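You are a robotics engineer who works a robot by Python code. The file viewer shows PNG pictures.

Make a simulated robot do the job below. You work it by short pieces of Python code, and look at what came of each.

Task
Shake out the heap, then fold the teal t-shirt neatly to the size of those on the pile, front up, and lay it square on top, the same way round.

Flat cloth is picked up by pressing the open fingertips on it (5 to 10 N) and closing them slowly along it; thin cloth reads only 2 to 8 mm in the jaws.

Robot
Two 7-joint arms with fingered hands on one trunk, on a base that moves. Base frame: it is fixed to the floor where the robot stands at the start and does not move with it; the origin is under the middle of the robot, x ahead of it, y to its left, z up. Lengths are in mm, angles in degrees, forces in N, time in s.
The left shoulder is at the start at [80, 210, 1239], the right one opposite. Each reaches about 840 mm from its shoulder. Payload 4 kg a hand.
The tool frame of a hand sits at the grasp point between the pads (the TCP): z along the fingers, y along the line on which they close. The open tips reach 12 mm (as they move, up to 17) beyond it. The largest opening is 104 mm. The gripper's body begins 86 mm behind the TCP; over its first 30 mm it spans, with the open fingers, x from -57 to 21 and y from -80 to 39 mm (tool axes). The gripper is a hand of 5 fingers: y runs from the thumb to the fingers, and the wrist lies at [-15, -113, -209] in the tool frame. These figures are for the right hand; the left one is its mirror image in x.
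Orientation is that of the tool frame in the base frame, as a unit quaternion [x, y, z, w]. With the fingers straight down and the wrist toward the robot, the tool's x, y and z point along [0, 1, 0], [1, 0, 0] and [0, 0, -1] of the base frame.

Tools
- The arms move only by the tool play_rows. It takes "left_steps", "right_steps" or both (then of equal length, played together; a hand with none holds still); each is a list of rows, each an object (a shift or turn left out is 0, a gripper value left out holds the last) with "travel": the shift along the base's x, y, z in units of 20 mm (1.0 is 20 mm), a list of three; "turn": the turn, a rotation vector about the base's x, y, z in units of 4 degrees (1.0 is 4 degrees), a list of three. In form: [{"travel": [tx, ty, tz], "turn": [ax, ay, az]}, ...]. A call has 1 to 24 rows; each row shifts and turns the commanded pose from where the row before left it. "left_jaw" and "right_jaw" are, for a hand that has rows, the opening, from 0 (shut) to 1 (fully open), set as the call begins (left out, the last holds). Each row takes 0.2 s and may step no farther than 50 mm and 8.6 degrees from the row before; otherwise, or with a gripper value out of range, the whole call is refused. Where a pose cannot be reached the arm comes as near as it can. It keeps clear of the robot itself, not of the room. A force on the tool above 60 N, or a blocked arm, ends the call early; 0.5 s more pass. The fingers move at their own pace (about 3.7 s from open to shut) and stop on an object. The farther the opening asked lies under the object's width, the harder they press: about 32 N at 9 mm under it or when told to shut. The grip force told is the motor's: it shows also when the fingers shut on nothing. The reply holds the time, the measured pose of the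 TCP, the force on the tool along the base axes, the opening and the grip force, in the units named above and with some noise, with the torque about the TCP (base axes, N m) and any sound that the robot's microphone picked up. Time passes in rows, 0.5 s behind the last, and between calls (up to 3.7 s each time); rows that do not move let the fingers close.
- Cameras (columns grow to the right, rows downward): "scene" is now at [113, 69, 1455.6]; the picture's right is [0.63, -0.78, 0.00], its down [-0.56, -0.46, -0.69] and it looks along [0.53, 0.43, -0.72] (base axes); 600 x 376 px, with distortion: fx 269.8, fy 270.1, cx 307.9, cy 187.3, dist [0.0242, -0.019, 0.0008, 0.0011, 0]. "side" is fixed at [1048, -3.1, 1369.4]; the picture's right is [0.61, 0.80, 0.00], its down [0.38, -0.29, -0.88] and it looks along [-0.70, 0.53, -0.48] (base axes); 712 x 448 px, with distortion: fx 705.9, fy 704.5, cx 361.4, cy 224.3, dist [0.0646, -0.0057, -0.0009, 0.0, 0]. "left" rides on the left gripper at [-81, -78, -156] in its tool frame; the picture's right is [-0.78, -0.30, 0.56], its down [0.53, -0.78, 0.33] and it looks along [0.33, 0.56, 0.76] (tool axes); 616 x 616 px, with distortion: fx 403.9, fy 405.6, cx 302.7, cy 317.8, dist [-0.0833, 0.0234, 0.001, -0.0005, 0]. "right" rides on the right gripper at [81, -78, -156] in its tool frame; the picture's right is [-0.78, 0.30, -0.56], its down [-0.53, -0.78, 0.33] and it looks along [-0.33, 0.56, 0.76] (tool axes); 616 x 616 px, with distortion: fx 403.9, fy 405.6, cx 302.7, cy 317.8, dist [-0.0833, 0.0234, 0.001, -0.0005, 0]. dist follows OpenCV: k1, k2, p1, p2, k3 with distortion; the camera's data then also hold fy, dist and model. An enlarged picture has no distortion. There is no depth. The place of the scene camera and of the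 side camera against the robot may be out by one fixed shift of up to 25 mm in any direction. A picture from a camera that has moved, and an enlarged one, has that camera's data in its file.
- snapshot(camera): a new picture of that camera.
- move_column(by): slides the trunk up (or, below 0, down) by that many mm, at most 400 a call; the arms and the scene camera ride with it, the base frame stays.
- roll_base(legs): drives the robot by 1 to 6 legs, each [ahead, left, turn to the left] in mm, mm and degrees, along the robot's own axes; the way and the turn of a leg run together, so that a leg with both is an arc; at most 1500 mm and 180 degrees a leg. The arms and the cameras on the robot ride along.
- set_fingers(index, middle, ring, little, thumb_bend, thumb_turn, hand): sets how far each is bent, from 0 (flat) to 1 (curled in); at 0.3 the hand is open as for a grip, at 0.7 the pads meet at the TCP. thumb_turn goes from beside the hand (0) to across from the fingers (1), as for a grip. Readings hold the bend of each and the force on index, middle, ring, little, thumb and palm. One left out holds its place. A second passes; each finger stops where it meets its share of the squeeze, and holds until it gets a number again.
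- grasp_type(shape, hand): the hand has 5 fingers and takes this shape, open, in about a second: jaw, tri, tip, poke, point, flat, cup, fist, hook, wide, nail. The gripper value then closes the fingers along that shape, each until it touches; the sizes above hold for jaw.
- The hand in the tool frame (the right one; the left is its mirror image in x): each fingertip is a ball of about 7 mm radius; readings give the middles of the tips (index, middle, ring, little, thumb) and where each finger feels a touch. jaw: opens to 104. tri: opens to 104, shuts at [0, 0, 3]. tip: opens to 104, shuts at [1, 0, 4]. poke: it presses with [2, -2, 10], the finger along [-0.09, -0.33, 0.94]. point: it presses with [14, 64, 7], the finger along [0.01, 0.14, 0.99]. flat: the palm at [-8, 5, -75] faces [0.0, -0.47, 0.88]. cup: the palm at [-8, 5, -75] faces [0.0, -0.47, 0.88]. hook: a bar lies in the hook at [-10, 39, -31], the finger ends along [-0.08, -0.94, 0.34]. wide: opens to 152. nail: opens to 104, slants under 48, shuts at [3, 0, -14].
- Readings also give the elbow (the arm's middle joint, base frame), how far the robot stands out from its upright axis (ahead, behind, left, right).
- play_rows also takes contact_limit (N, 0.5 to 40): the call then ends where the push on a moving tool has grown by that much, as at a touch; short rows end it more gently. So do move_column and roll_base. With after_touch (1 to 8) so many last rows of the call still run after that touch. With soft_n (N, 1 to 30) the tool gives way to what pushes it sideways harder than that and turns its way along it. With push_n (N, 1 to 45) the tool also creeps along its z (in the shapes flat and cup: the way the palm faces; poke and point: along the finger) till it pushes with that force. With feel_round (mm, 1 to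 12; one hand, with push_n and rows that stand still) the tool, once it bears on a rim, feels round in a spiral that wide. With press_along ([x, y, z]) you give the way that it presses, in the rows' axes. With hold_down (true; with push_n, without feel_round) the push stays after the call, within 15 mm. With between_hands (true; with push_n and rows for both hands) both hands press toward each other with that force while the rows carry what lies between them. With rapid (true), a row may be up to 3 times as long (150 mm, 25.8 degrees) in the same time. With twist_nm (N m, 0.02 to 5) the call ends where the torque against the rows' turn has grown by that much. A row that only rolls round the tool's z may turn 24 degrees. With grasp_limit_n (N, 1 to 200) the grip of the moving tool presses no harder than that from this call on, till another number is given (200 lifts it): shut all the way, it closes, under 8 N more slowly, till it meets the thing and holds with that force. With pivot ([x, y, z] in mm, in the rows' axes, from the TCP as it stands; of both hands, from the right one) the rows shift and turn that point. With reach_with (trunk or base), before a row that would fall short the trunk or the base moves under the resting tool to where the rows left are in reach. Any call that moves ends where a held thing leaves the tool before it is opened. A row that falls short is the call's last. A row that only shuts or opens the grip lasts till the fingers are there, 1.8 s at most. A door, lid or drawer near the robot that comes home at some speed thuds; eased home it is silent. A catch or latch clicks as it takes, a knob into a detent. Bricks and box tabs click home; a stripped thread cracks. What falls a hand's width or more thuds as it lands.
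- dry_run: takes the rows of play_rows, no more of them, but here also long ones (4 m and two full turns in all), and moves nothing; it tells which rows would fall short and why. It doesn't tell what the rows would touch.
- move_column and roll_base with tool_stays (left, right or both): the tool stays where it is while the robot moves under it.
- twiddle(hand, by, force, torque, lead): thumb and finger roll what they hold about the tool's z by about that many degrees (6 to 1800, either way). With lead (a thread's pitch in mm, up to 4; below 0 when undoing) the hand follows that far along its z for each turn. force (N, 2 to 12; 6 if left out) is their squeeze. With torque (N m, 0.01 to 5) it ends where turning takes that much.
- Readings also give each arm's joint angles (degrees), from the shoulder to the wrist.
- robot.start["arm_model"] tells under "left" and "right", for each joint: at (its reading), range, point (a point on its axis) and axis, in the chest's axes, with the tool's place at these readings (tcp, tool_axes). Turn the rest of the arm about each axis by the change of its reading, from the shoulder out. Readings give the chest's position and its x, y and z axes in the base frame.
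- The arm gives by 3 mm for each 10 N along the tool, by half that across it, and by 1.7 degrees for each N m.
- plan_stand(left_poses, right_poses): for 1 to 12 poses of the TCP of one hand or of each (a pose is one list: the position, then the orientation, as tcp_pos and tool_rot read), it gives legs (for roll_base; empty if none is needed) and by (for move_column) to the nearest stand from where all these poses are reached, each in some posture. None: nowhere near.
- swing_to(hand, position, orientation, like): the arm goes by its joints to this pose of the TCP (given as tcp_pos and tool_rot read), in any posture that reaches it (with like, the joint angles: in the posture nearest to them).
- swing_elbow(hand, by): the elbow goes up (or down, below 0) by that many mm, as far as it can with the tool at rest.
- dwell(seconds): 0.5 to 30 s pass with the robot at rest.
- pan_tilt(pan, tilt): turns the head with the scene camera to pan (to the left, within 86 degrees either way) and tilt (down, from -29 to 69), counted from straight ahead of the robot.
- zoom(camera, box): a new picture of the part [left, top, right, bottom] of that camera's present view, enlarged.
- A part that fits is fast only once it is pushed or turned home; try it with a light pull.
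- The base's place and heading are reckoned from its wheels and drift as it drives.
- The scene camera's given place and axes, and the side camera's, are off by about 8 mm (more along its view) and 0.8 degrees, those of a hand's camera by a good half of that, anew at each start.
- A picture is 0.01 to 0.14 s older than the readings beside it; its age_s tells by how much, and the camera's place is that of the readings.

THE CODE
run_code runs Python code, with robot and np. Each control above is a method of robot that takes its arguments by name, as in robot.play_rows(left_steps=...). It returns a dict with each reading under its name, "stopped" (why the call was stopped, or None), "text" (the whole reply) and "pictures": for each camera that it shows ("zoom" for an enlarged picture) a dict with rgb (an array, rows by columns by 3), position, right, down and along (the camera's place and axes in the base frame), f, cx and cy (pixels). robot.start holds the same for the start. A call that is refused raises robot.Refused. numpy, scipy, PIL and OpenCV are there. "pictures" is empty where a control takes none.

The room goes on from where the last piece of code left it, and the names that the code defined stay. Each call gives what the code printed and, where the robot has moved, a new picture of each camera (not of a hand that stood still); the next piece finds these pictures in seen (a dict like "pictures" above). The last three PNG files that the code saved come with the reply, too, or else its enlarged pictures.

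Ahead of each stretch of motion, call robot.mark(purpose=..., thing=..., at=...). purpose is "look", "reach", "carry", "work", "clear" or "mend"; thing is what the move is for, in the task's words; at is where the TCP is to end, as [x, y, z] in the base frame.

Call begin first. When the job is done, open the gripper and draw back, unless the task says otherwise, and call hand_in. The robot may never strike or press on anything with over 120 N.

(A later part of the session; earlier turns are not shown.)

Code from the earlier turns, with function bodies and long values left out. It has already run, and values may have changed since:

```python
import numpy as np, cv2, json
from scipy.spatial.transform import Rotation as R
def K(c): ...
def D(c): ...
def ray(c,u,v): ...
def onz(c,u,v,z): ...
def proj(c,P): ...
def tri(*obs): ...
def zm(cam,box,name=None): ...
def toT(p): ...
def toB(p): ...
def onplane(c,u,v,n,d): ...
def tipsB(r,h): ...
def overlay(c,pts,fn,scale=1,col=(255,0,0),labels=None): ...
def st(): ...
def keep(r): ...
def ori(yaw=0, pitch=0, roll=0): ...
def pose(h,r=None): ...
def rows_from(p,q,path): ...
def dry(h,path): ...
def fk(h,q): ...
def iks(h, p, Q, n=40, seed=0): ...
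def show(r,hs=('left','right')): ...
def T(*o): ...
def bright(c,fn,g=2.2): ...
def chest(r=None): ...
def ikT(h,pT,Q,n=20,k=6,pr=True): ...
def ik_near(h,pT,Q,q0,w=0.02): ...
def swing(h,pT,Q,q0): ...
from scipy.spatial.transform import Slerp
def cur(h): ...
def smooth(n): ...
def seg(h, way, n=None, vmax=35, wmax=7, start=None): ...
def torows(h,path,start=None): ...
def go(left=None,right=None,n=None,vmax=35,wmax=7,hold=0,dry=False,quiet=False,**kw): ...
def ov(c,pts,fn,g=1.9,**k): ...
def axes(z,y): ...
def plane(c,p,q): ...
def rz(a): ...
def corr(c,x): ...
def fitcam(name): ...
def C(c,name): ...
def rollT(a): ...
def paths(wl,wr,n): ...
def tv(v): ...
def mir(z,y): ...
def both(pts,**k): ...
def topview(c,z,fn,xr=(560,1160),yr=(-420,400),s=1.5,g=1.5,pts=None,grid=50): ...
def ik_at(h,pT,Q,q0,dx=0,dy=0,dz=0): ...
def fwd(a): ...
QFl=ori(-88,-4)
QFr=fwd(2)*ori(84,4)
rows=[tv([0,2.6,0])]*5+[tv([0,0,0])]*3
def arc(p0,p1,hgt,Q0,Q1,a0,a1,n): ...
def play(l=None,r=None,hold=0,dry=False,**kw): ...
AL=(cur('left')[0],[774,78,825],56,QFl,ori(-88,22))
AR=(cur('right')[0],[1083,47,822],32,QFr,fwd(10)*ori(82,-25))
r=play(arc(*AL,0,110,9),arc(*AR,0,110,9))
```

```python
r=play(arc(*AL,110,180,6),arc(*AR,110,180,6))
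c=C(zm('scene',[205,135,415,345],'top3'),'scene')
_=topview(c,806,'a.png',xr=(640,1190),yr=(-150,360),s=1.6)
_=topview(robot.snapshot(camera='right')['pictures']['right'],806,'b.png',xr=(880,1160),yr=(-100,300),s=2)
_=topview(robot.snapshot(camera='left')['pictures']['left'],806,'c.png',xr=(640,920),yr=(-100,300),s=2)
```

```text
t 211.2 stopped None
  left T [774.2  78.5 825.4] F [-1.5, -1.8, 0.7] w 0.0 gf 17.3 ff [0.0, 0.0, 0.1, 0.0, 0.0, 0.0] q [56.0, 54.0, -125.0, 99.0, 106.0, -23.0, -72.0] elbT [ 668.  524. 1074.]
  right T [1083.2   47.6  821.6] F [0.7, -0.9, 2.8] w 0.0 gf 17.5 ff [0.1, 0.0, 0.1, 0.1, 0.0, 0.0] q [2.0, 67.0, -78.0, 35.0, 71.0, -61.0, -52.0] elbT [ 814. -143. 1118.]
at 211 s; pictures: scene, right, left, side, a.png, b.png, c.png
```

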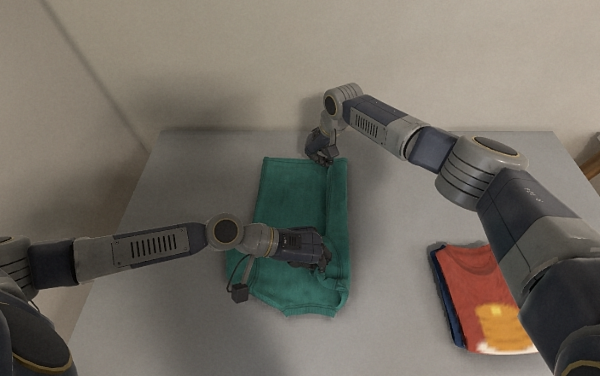

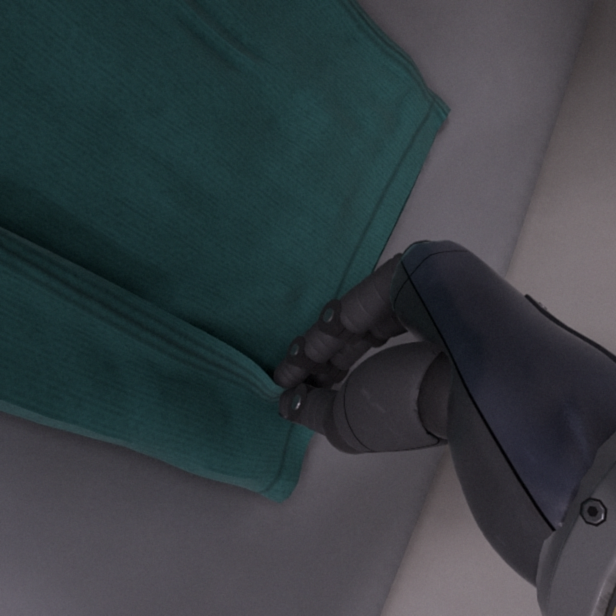

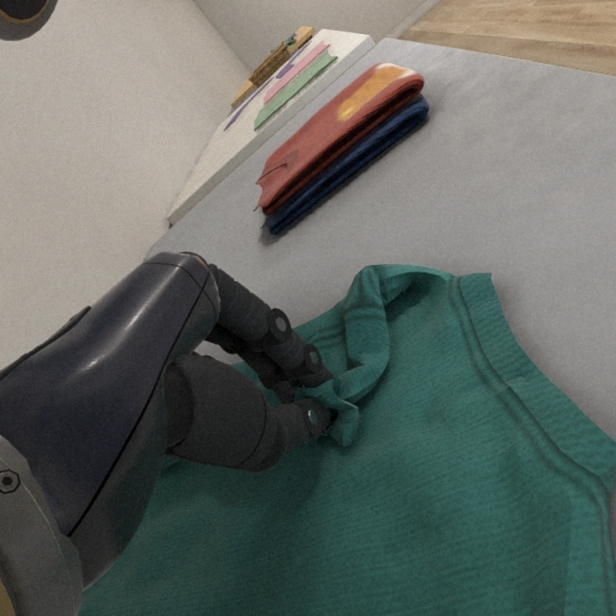

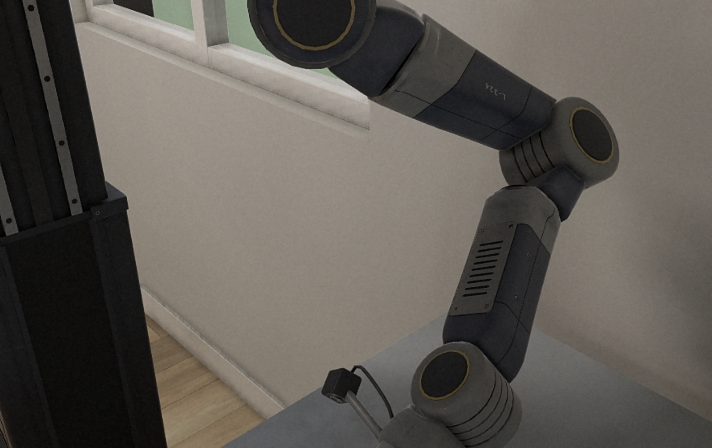

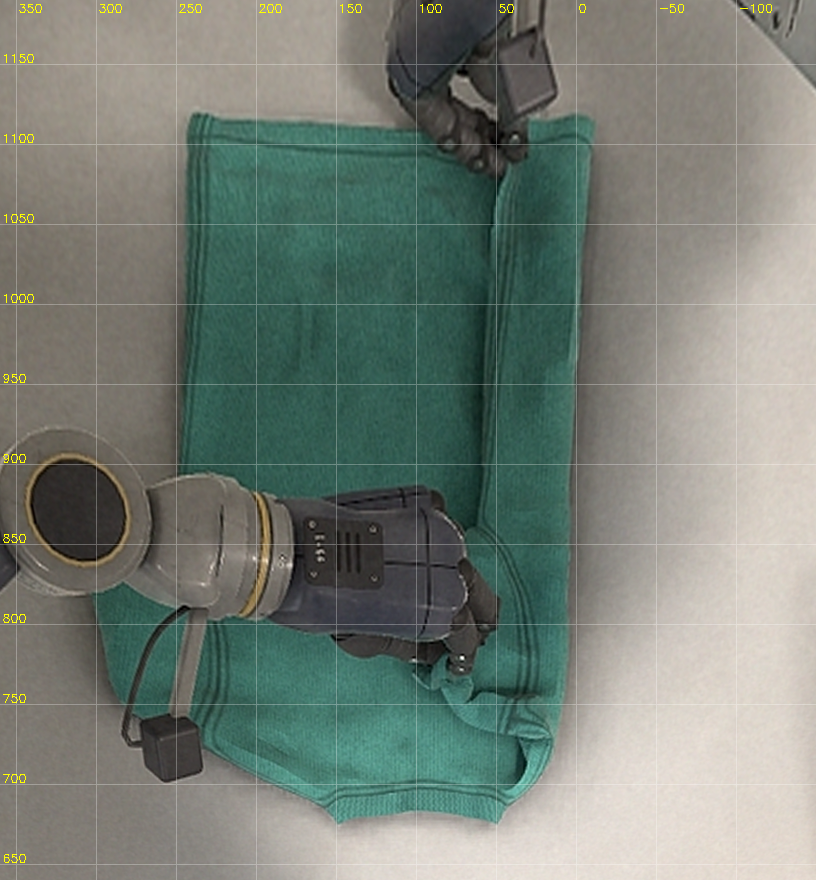

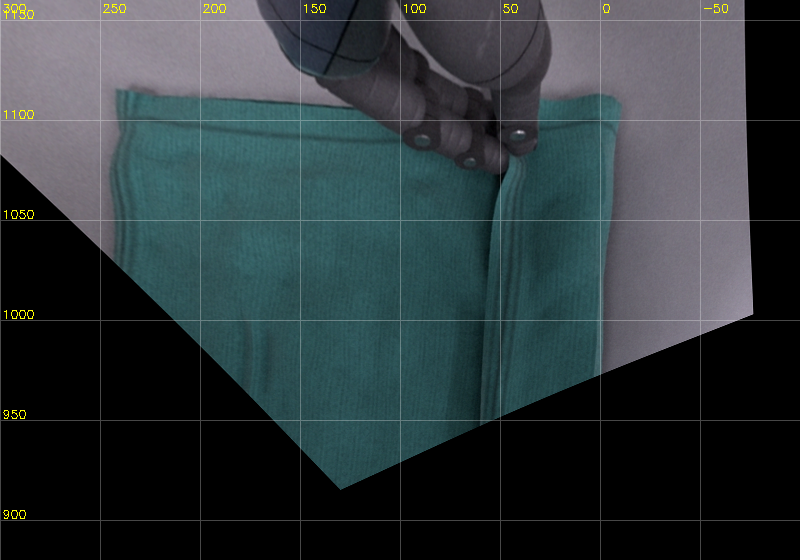

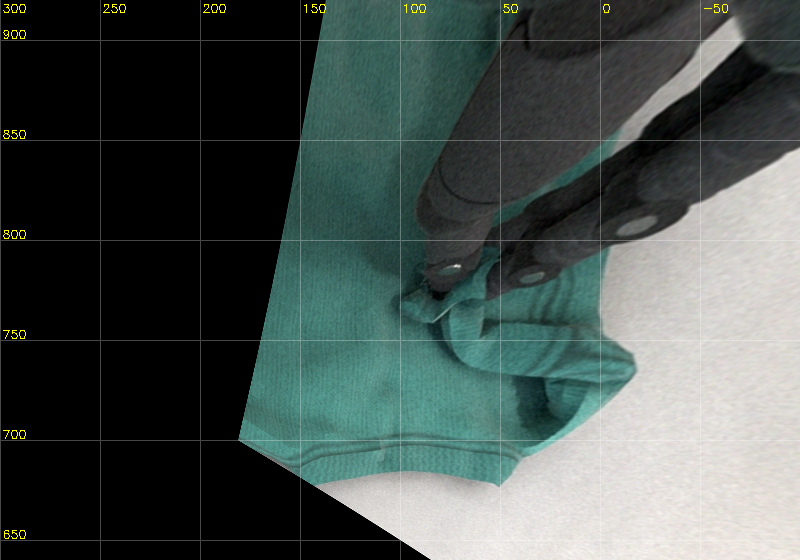

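```python
r=go(left=[([765,86,825],None)],right=[([1082,73,821],fwd(12)*ori(82,-27))],n=5)
c=C(zm('scene',[205,135,415,345],'top3'),'scene')
_=topview(c,806,'a.png',xr=(640,1190),yr=(-150,360),s=1.6)
```

```text
t 212.7 stopped None
  left T [765.1  85.3 824.7] F [0.0, -2.2, 0.2] w 0.0 gf 17.3 ff [0.1, 0.1, 0.0, 0.0, 0.1, 0.0] q [58.0, 54.0, -127.0, 101.0, 106.0, -23.0, -73.0] elbT [ 659.  531. 1075.]
  right T [1081.7   72.4  820.8] F [0.6, -0.8, 2.3] w 0.0 gf 17.2 ff [0.1, 0.0, 0.1, 0.0, 0.1, 0.0] q [-2.0, 67.0, -79.0, 33.0, 69.0, -60.0, -48.0] elbT [ 816. -123. 1120.]
at 213 s; pictures: scene, right, left, side, a.png
```

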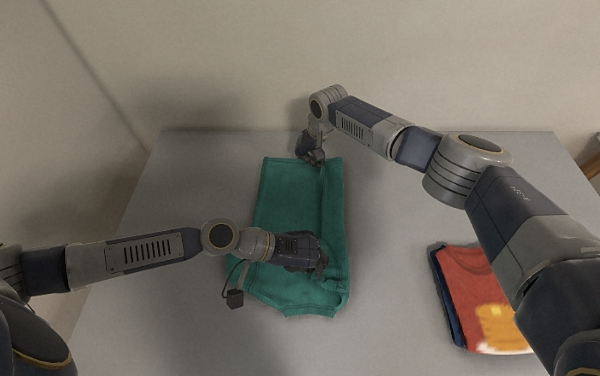

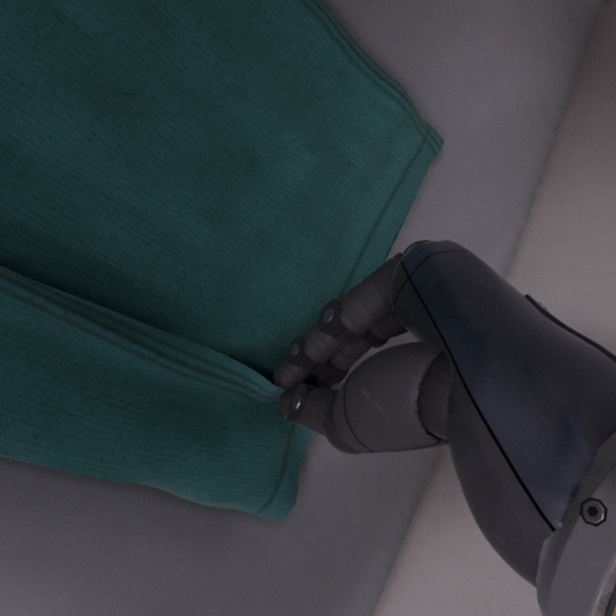

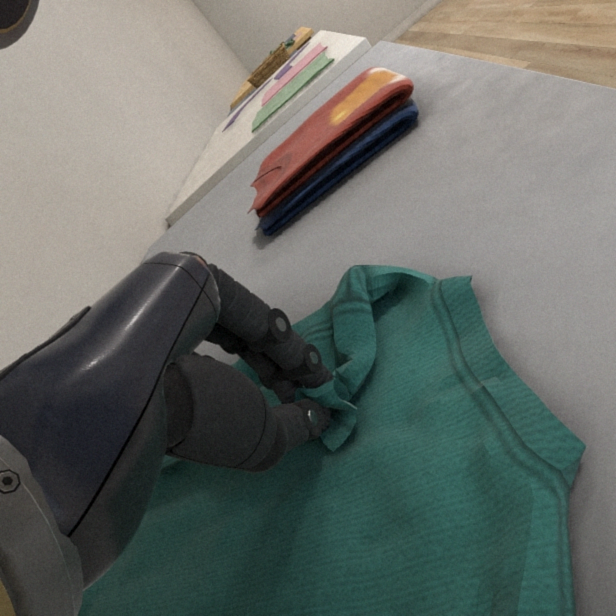

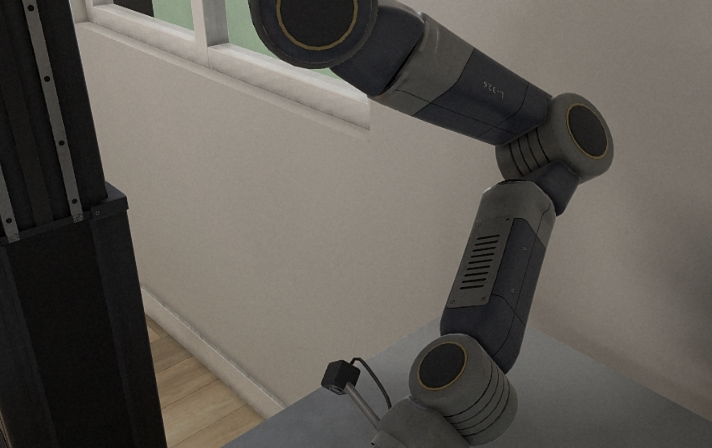

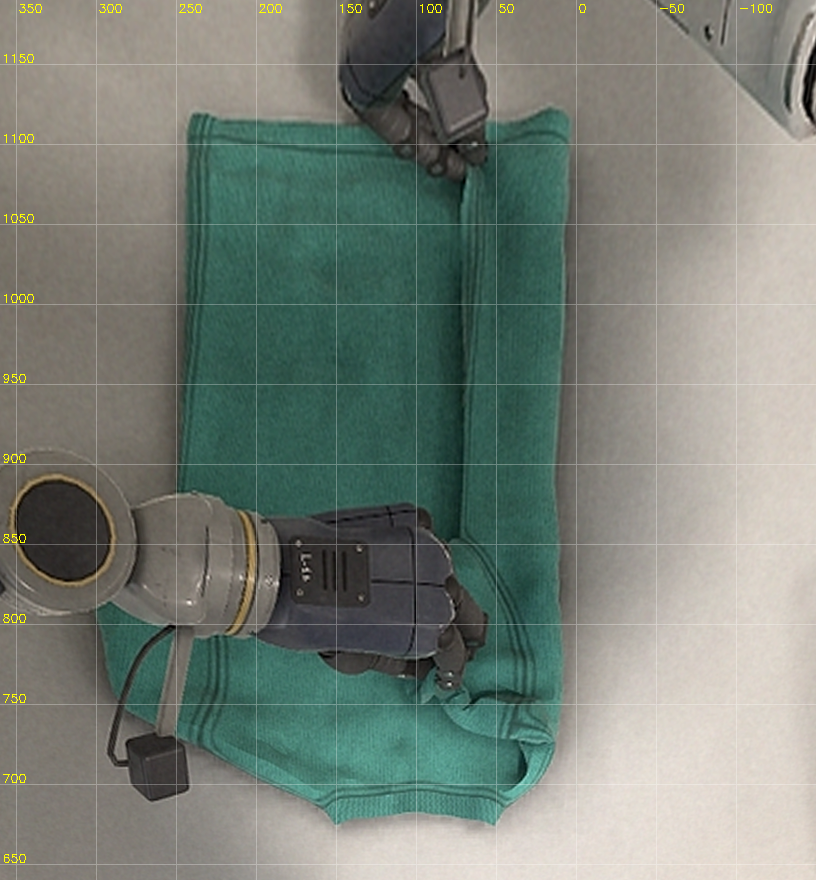

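```python
robot.mark(purpose='clear',thing='teal t-shirt',at=toB([1070,110,900]).tolist())
rows=[tv([0,1.5,1.6])]*4
r=keep(robot.play_rows(left_steps=rows,right_steps=rows,left_jaw=0.27,right_jaw=0.27))
pl_,pr_=cur('left')[0],cur('right')[0]
r=go(left=[(pl_+[0,15,20],None),(pl_+[10,70,80],ori(-80,10))],right=[(pr_+[0,15,18],None),(pr_+[-40,10,80],fwd(8)*ori(75,-10))],vmax=18)
c=C(zm('scene',[205,135,415,345],'top3'),'scene')
_=topview(c,806,'a.png',xr=(640,1190),yr=(-150,360),s=1.6)
```

```text
t 216.3 stopped None
  left T [775.3 161.7 911.6] F [-1.2, -2.1, -2.8] w 27.5 gf 0.1 ff [0.0, 0.0, 0.1, 0.0, 0.0, 0.0] q [55.0, 90.0, -128.0, 121.0, 96.0, -13.0, -33.0] elbT [ 701.  562. 1250.]
  right T [1041.6   87.7  907.1] F [0.9, -0.1, 0.3] w 28.9 gf 0.0 ff [0.0, 0.0, 0.1, 0.0, 0.1, 0.0] q [16.0, 67.0, -76.0, 64.0, 72.0, -63.0, -35.0] elbT [ 798. -208. 1115.]
at 216 s; pictures: scene, right, left, side, a.png
```

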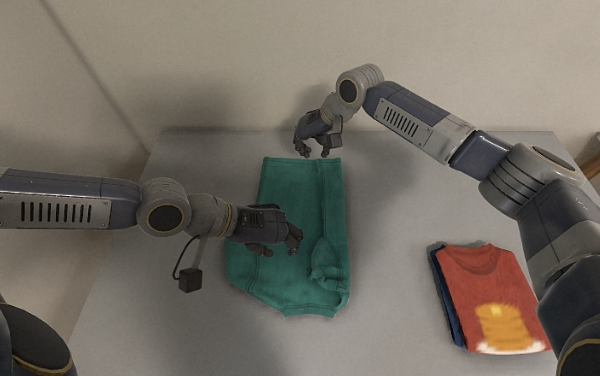

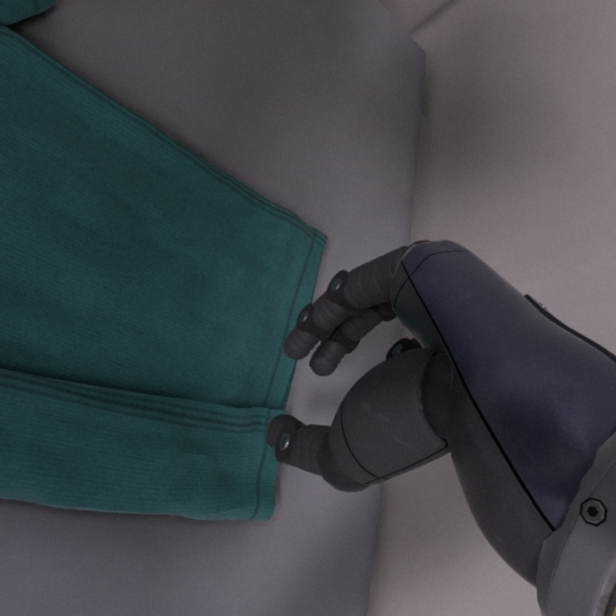

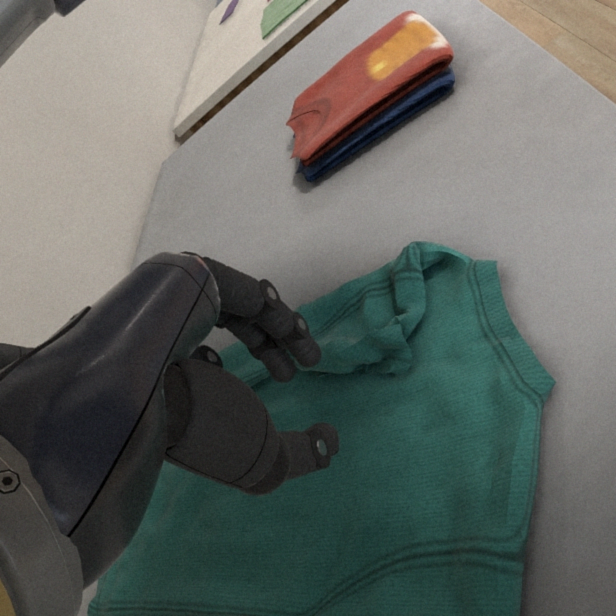

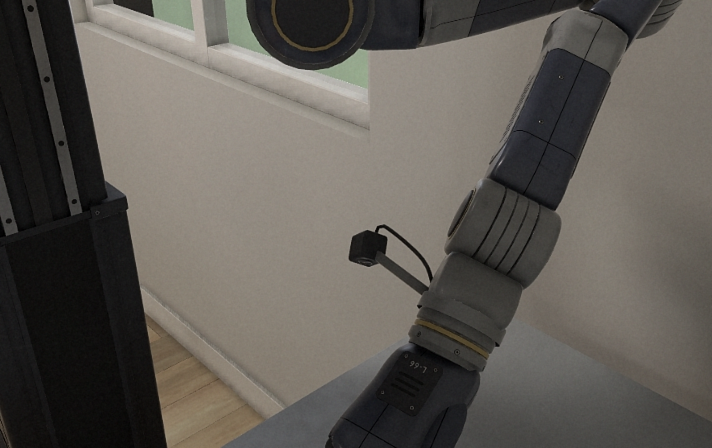

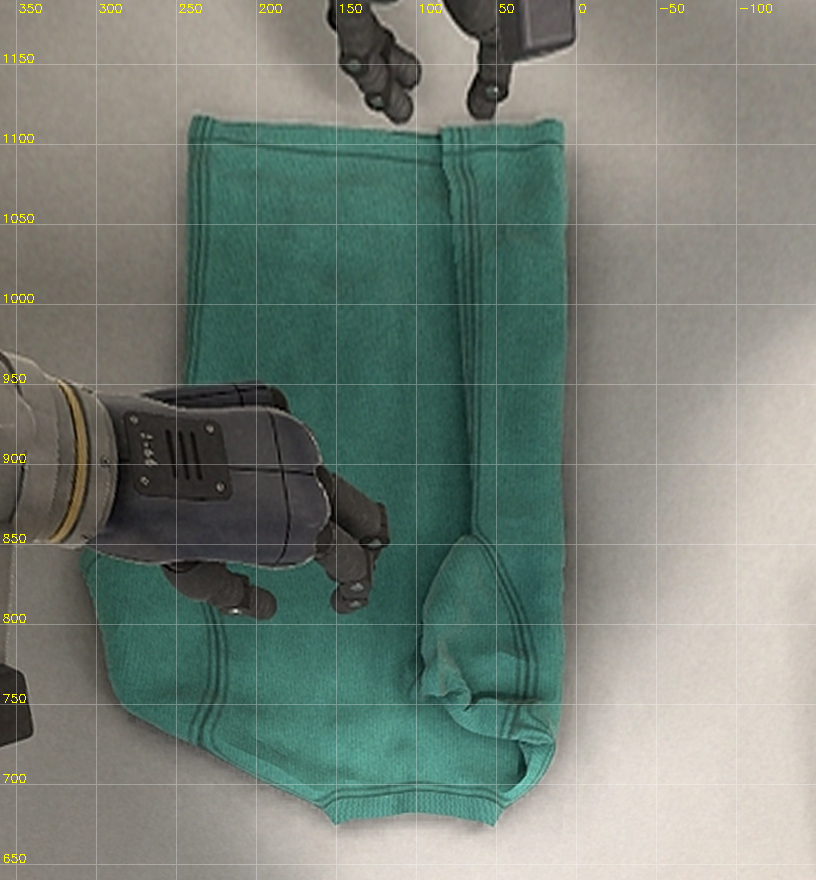

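```python
def simq(h,path):
    q=np.array(st()[h+'_joint angles']); out=[]
    for p,Q in path:
        q,e,el=ik_near(h,p,Q,q,w=0.05); out.append(el)
    return np.array(out),q
QGl=fwd(3)*ori(-84,4); QGr=ori(88,-3)
wl=[([930,230,915],ori(-75,8)),([1085,233,870],QGl),([1087,232,838],QGl)]
wr=[([880,40,915],ori(75,0)),([775,130,905],ori(85,0)),([768,280,875],QGr),([768,286,838],QGr)]
el,q=simq('left',seg('left',wl,12)); print(el[:,1].max(),q.round())
go(left=wl,right=wr,dry=True)
_=topview(robot.snapshot(camera='left')['pictures']['left'],806,'a.png',xr=(640,960),yr=(-50,350),s=2)
```

```text
573.3474119952269 [ 20.  70. -94.  27. 129. -64. -95.]
['every row is in reach']
at 216 s; pictures: scene, side, a.png
```

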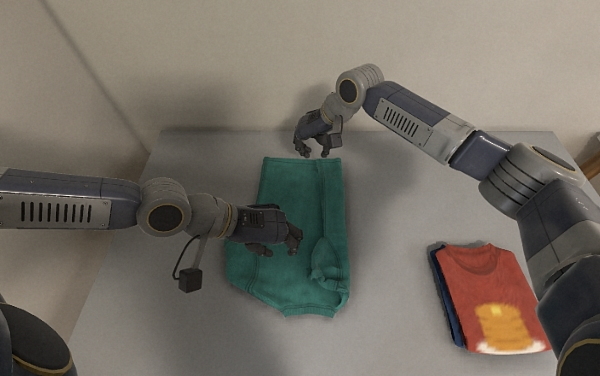

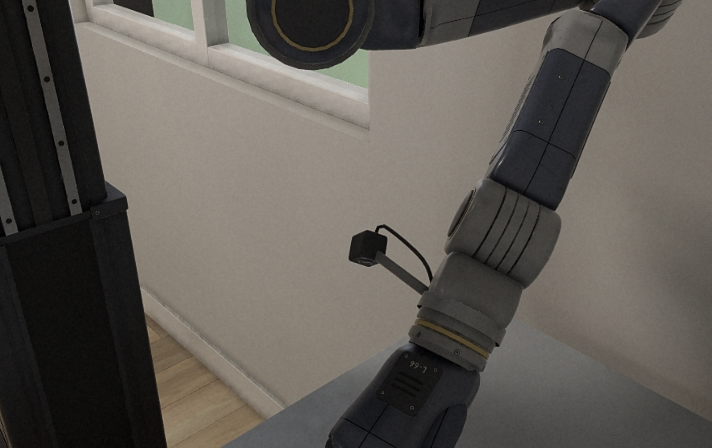

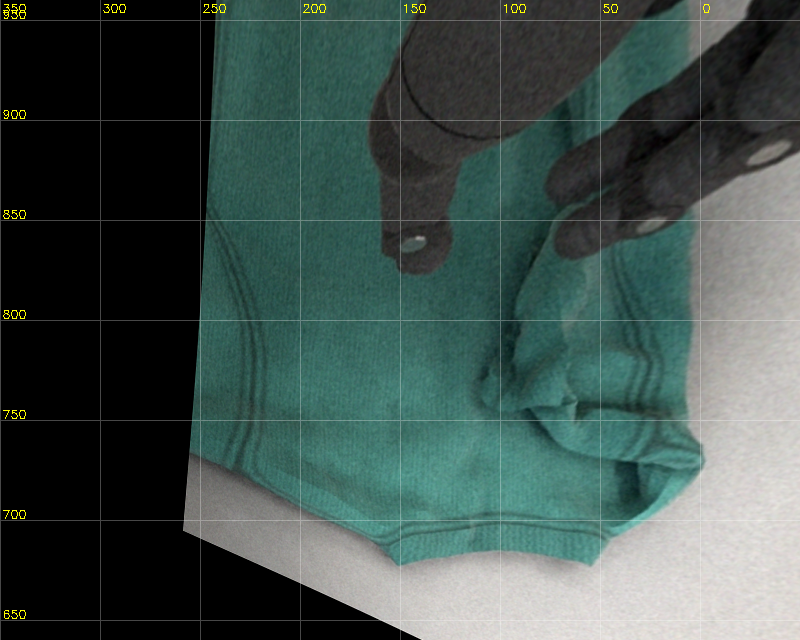

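```python
robot.mark(purpose='reach',thing='left side of the teal t-shirt',at=toB([1087,232,813]).tolist())
wr=[([880,25,915],ori(75,0)),([775,110,905],ori(85,0)),([768,280,875],QGr),([768,286,838],QGr)]
r=go(left=wl,right=wr,left_jaw=0.27,right_jaw=0.2,vmax=30)
for h,fn in (('left','a.png'),('right','b.png')):
    tp=toT(tipsB(r,h)[[0,1,4]]); print(tp.round(1)); dn=tp.copy(); dn[:,2]=803
    ov(zm(h,[200,300,450,550] if h=='left' else [160,300,410,550]),toB(np.vstack([tp,dn])),fn,1.9)
```

```text
t 221.4 stopped None
  left T [1087.   232.7  837.2] F [-0.3, -1.2, -0.6] w 27.5 gf 0.0 ff [0.1, 0.0, 0.0, 0.0, 0.1, 0.1] q [20.0, 70.0, -94.0, 28.0, 128.0, -63.0, -94.0] elbT [ 797.  425. 1138.]
  right T [767.4 287.4 837.9] F [1.0, -1.3, 2.3] w 20.0 gf 0.1 ff [0.1, 0.0, 0.1, 0.0, 0.0, 0.0] q [-4.0, 46.0, -81.0, 84.0, 48.0, -58.0, -5.0] elbT [ 755. -115. 1029.]
[[1081.6  210.4  834.7]
 [1098.3  211.9  835.1]
 [1085.   254.5  832.9]]
[[759.4 305.2 833. ]
 [776.6 303.8 833.3]
 [767.3 269.2 835.6]]
at 221 s; pictures: scene, right, left, side, a.png, b.png
```

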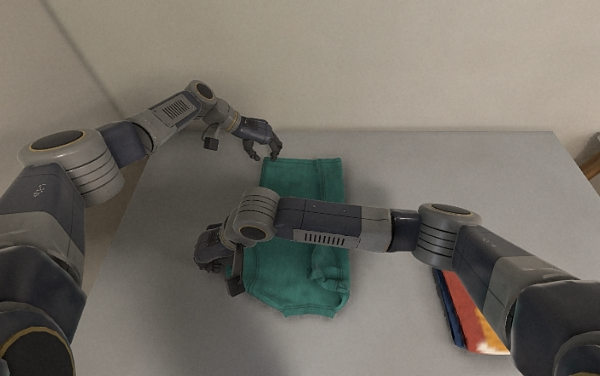

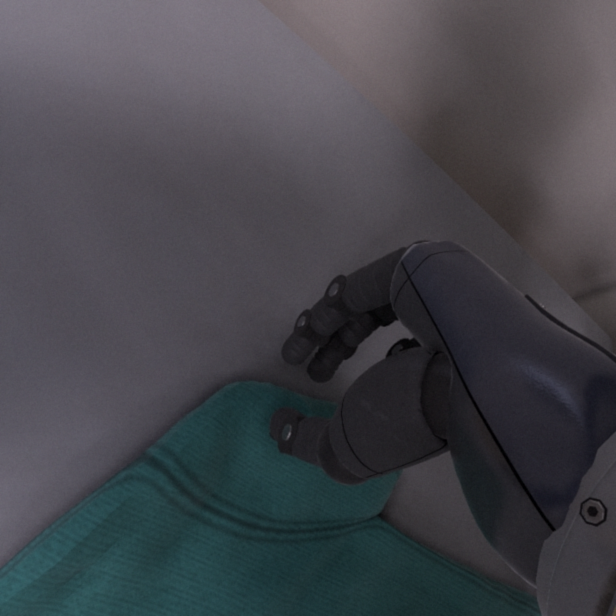

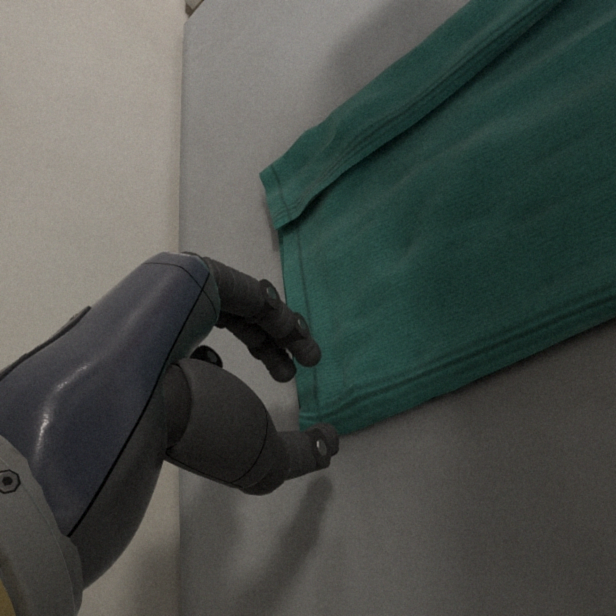

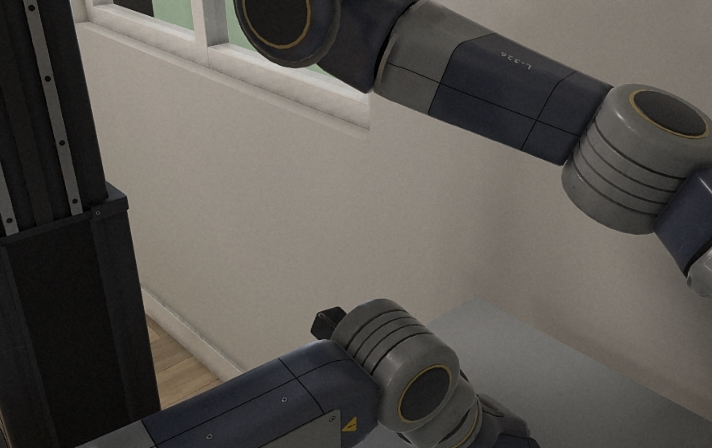

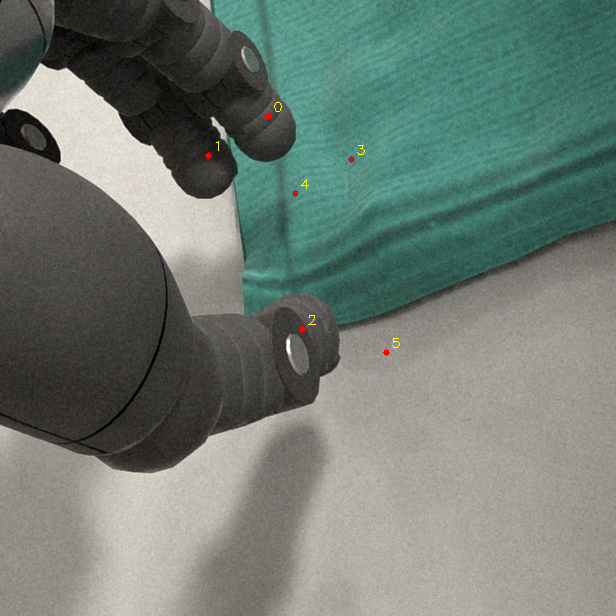

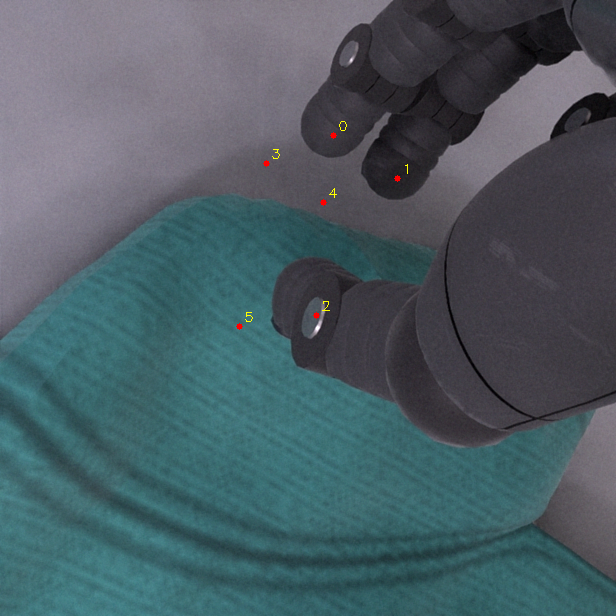

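```python
r=go(left=[([1088,232,815],QGl)],right=[([768,285,816],QGr)],n=4,quiet=True)
r=keep(robot.play_rows(left_steps=[tv([0,0,0])]*5,right_steps=[tv([0,0,0])]*5,push_n=6)); show(r)
for h in ('left','right'): print(toT(tipsB(r,h)[[0,1,4]]).round(1).tolist())
bright(zm('right',[160,300,410,550]),'c.png',1.9)
r=keep(robot.play_rows(left_steps=[tv([0,-2.4,0])]*5+[tv([0,0,0])]*3,right_steps=[tv([0,-2.2,0])]*4+[tv([0,0,0])]*4,left_jaw=0.0,right_jaw=0.0,push_n=5)); show(r)
for h in ('left','right'): print(r[h+'_fingertips'])
bright(zm('left',[200,300,450,550]),'a.png',1.9); bright(zm('right',[160,300,410,550]),'b.png',1.9)
```

```text
t 224.8 stopped None
  left T [1088.3  231.4  813.3] F [-2.7, 2.8, 4.9] w 30.8 gf 0.1 ff [0.0, 0.0, 0.0, 0.1, 5.5, 0.0] q [16.0, 67.0, -92.0, 21.0, 128.0, -64.0, -99.0] elbT [ 800.  406. 1124.]
  right T [767.3 285.  812.9] F [0.3, -0.6, 5.7] w 20.0 gf 0.0 ff [4.0, 0.0, 0.1, 0.0, 0.0, 0.0] q [-4.0, 44.0, -83.0, 80.0, 49.0, -54.0, -8.0] elbT [ 750. -119. 1024.]
[[1082.8, 209.1, 810.7], [1099.5, 210.5, 811.2], [1085.3, 254.5, 809.0]]
[[758.6, 302.0, 808.5], [776.3, 301.5, 808.4], [767.4, 266.8, 810.6]]
t 226.9 stopped None
  left T [1088.7  218.6  812.6] F [-2.2, 0.9, 3.4] w 0.0 gf 17.6 ff [0.0, 0.0, 0.0, 0.1, 0.0, 0.1] q [15.0, 67.0, -91.0, 21.0, 128.0, -63.0, -98.0] elbT [ 801.  401. 1123.]
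  right T [768.3 275.4 813.4] F [1.9, 1.6, 4.8] w 0.0 gf 17.8 ff [0.0, 0.0, 0.0, 0.0, 0.0, 0.1] q [-1.0, 44.0, -84.0, 82.0, 48.0, -55.0, -8.0] elbT [ 747. -128. 1022.]
[[-9.1, -4.7, 1.1], [8.4, 0.4, 4.4], [24.8, -6.6, -57.6], [36.9, -8.5, -65.2], [1.2, -7.8, 3.0]]
[[8.1, 2.7, 3.6], [-8.9, 5.5, 4.3], [-23.8, -7.0, -63.3], [-36.1, -7.5, -68.1], [-1.5, -7.3, 4.1]]
at 227 s; pictures: scene, right, left, side, c.png, a.png, b.png
```

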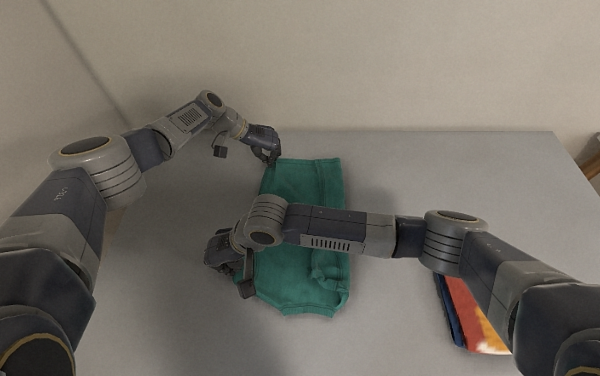

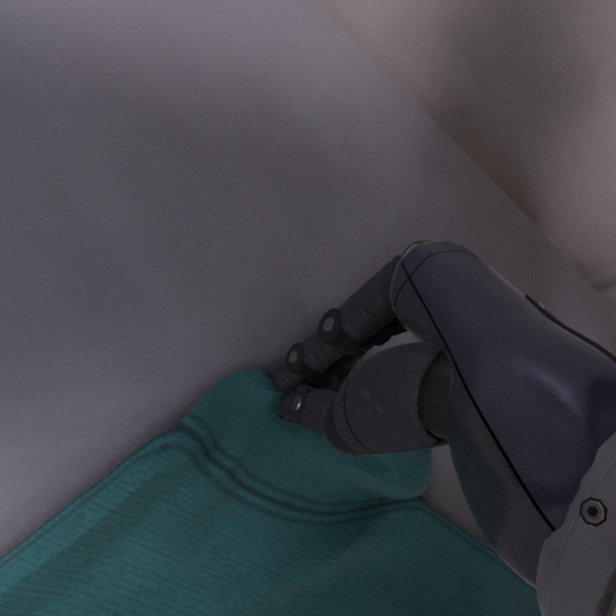

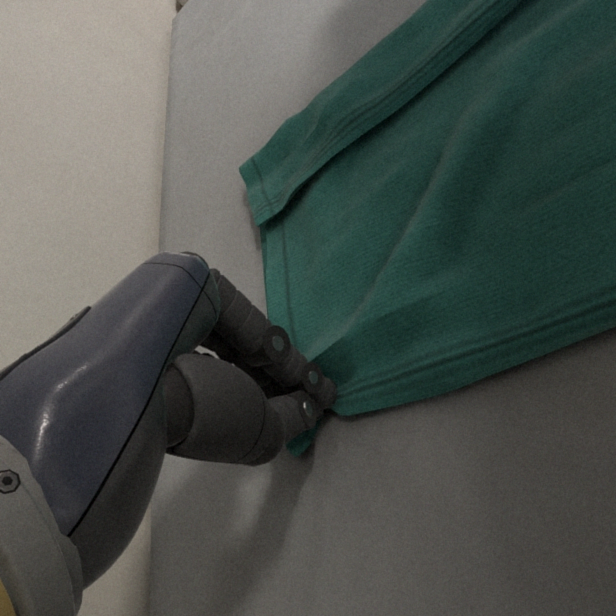

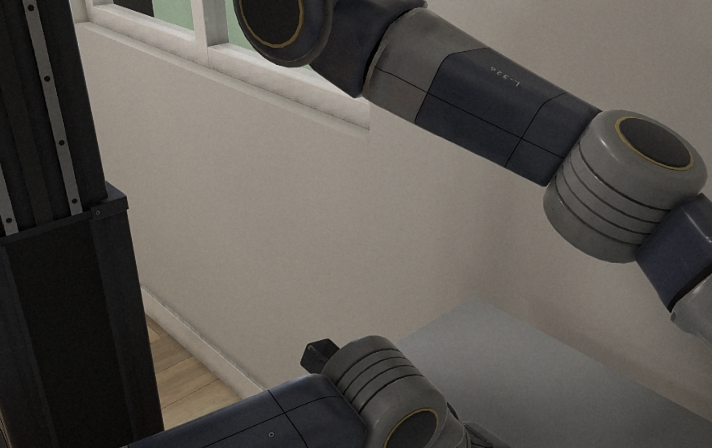

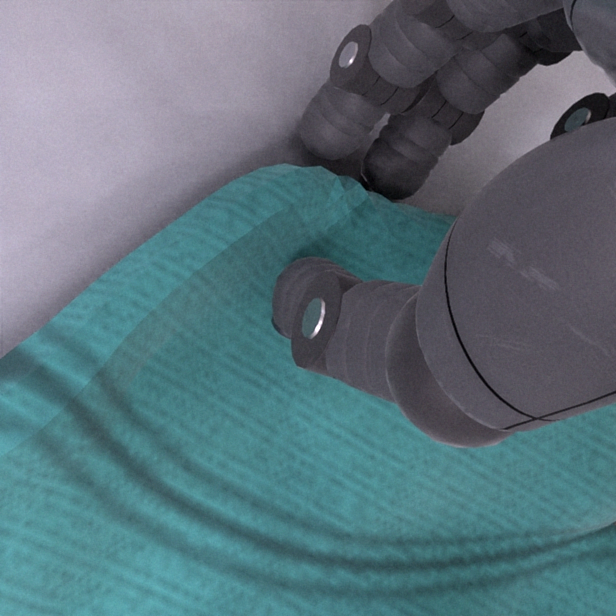

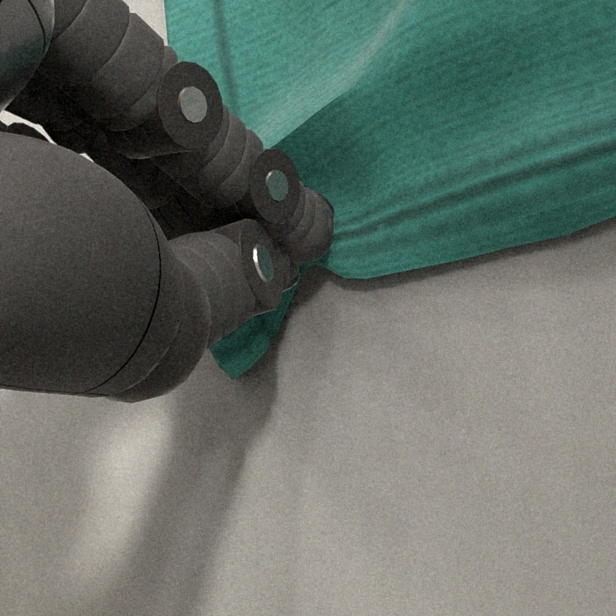

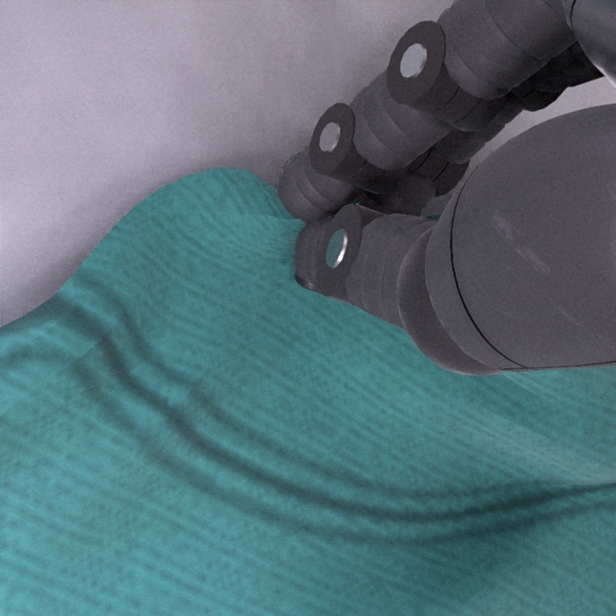

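```python
AL=(cur('left')[0],[1086,136,822],32,QGl,fwd(12)*ori(-82,-25)); AR=(cur('right')[0],[760,105,830],66,QGr,ori(88,22))
play(arc(*AL,0,180,14),arc(*AR,0,180,14),dry=True)
robot.mark(purpose='work',thing='fold the left side of the teal t-shirt in',at=toB(AL[1]).tolist())
r=play(arc(*AL,0,40,4),arc(*AR,0,40,4))
bright(zm('left',[200,300,450,550]),'a.png',1.9); bright(zm('right',[160,300,410,550]),'b.png',1.9)
```

```text
['every row is in reach']
t 228.8 stopped None
  left T [1087.3  209.3  831.1] F [-0.2, 0.8, -2.4] w 0.0 gf 3.2 ff [0.0, 0.0, 0.0, 0.0, 0.0, 0.1] q [18.0, 71.0, -97.0, 34.0, 121.0, -56.0, -84.0] elbT [ 804.  416. 1144.]
  right T [766.5 256.1 856.6] F [0.7, -0.3, 1.4] w 0.0 gf 18.1 ff [0.0, 0.0, 0.0, 0.1, 0.0, 0.1] q [9.0, 42.0, -85.0, 94.0, 48.0, -57.0, -9.0] elbT [ 735. -162. 1016.]
at 229 s; pictures: scene, right, left, side, a.png, b.png
```

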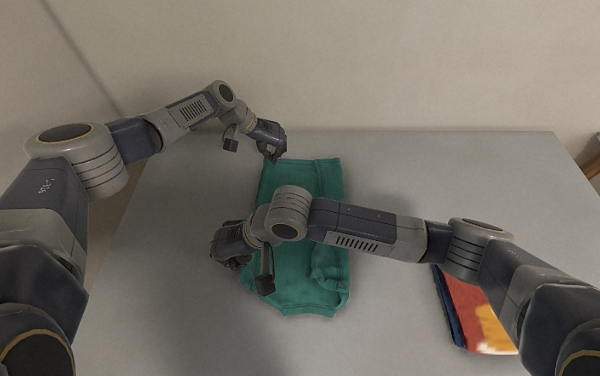

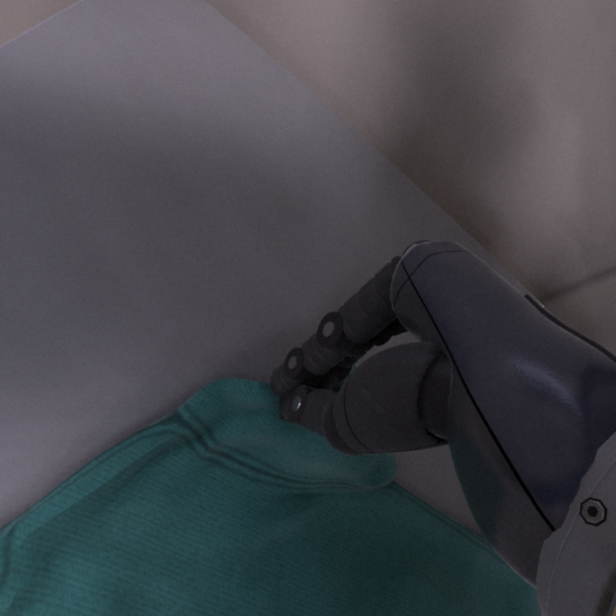

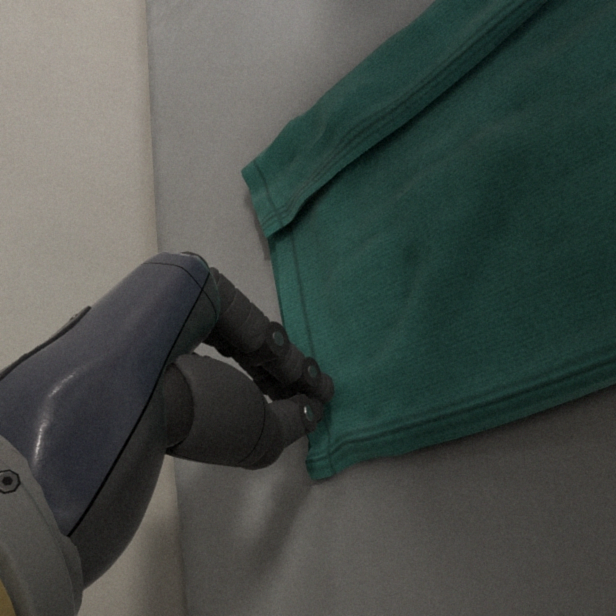

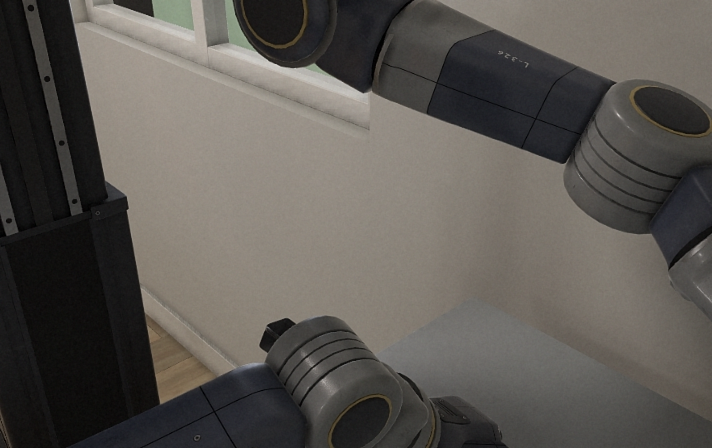

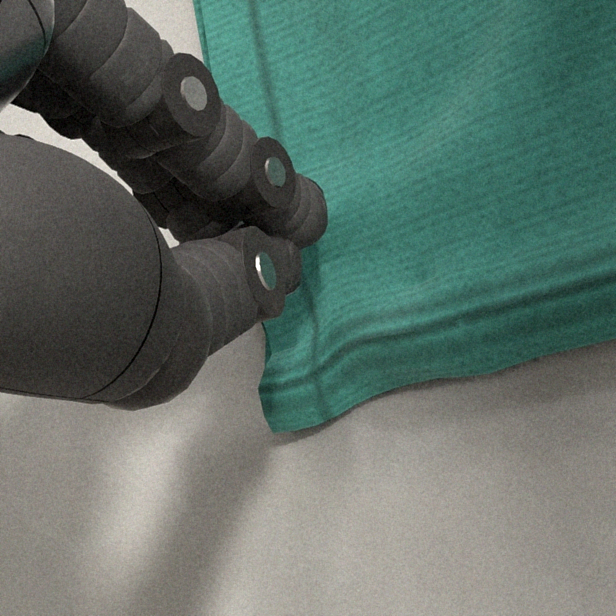

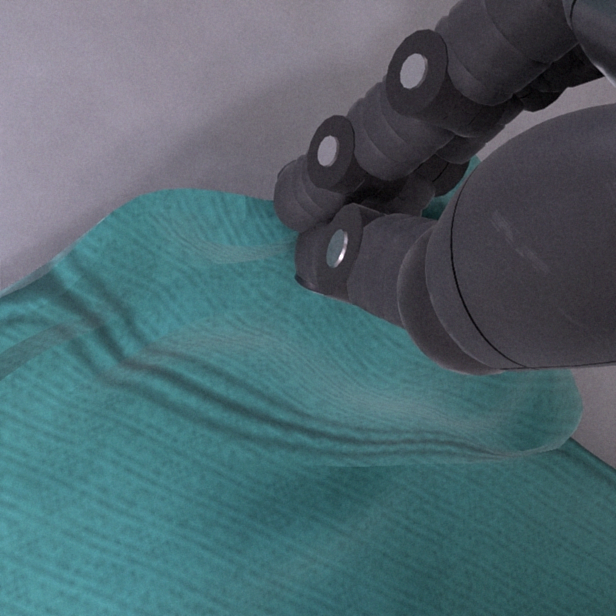

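```python
_=topview(seen['left'],804,'c.png',xr=(960,1150),yr=(-20,300),s=2.5)
robot.mark(purpose='mend',thing='left hem corner of the teal t-shirt',at=toB([1086,229,813]).tolist())
QGl=fwd(1)*ori(-84,1.5)
r=go(left=[([1086,229,829],QGl)],left_jaw=0.32,n=5,hold=3)
tp=toT(tipsB(r,'left')[[0,1,4]]); print(tp.round(1)); dn=tp.copy(); dn[:,2]=803
ov(zm('left',[200,300,450,550]),toB(np.vstack([tp,dn])),'a.png',1.9)
```

```text
t 230.9 stopped None
  left T [1085.9  228.7  829.3] F [0.0, -0.3, -1.0] w 31.3 gf 0.1 ff [0.0, 0.0, 0.0, 0.0, 0.1, 0.0] q [17.0, 70.0, -92.0, 24.0, 124.0, -65.0, -92.0] elbT [ 804.  409. 1136.]
[[1079.9  204.3  825.8]
 [1097.5  206.2  825.5]
 [1082.9  253.6  826.1]]
at 231 s; pictures: scene, left, side, c.png, a.png
```

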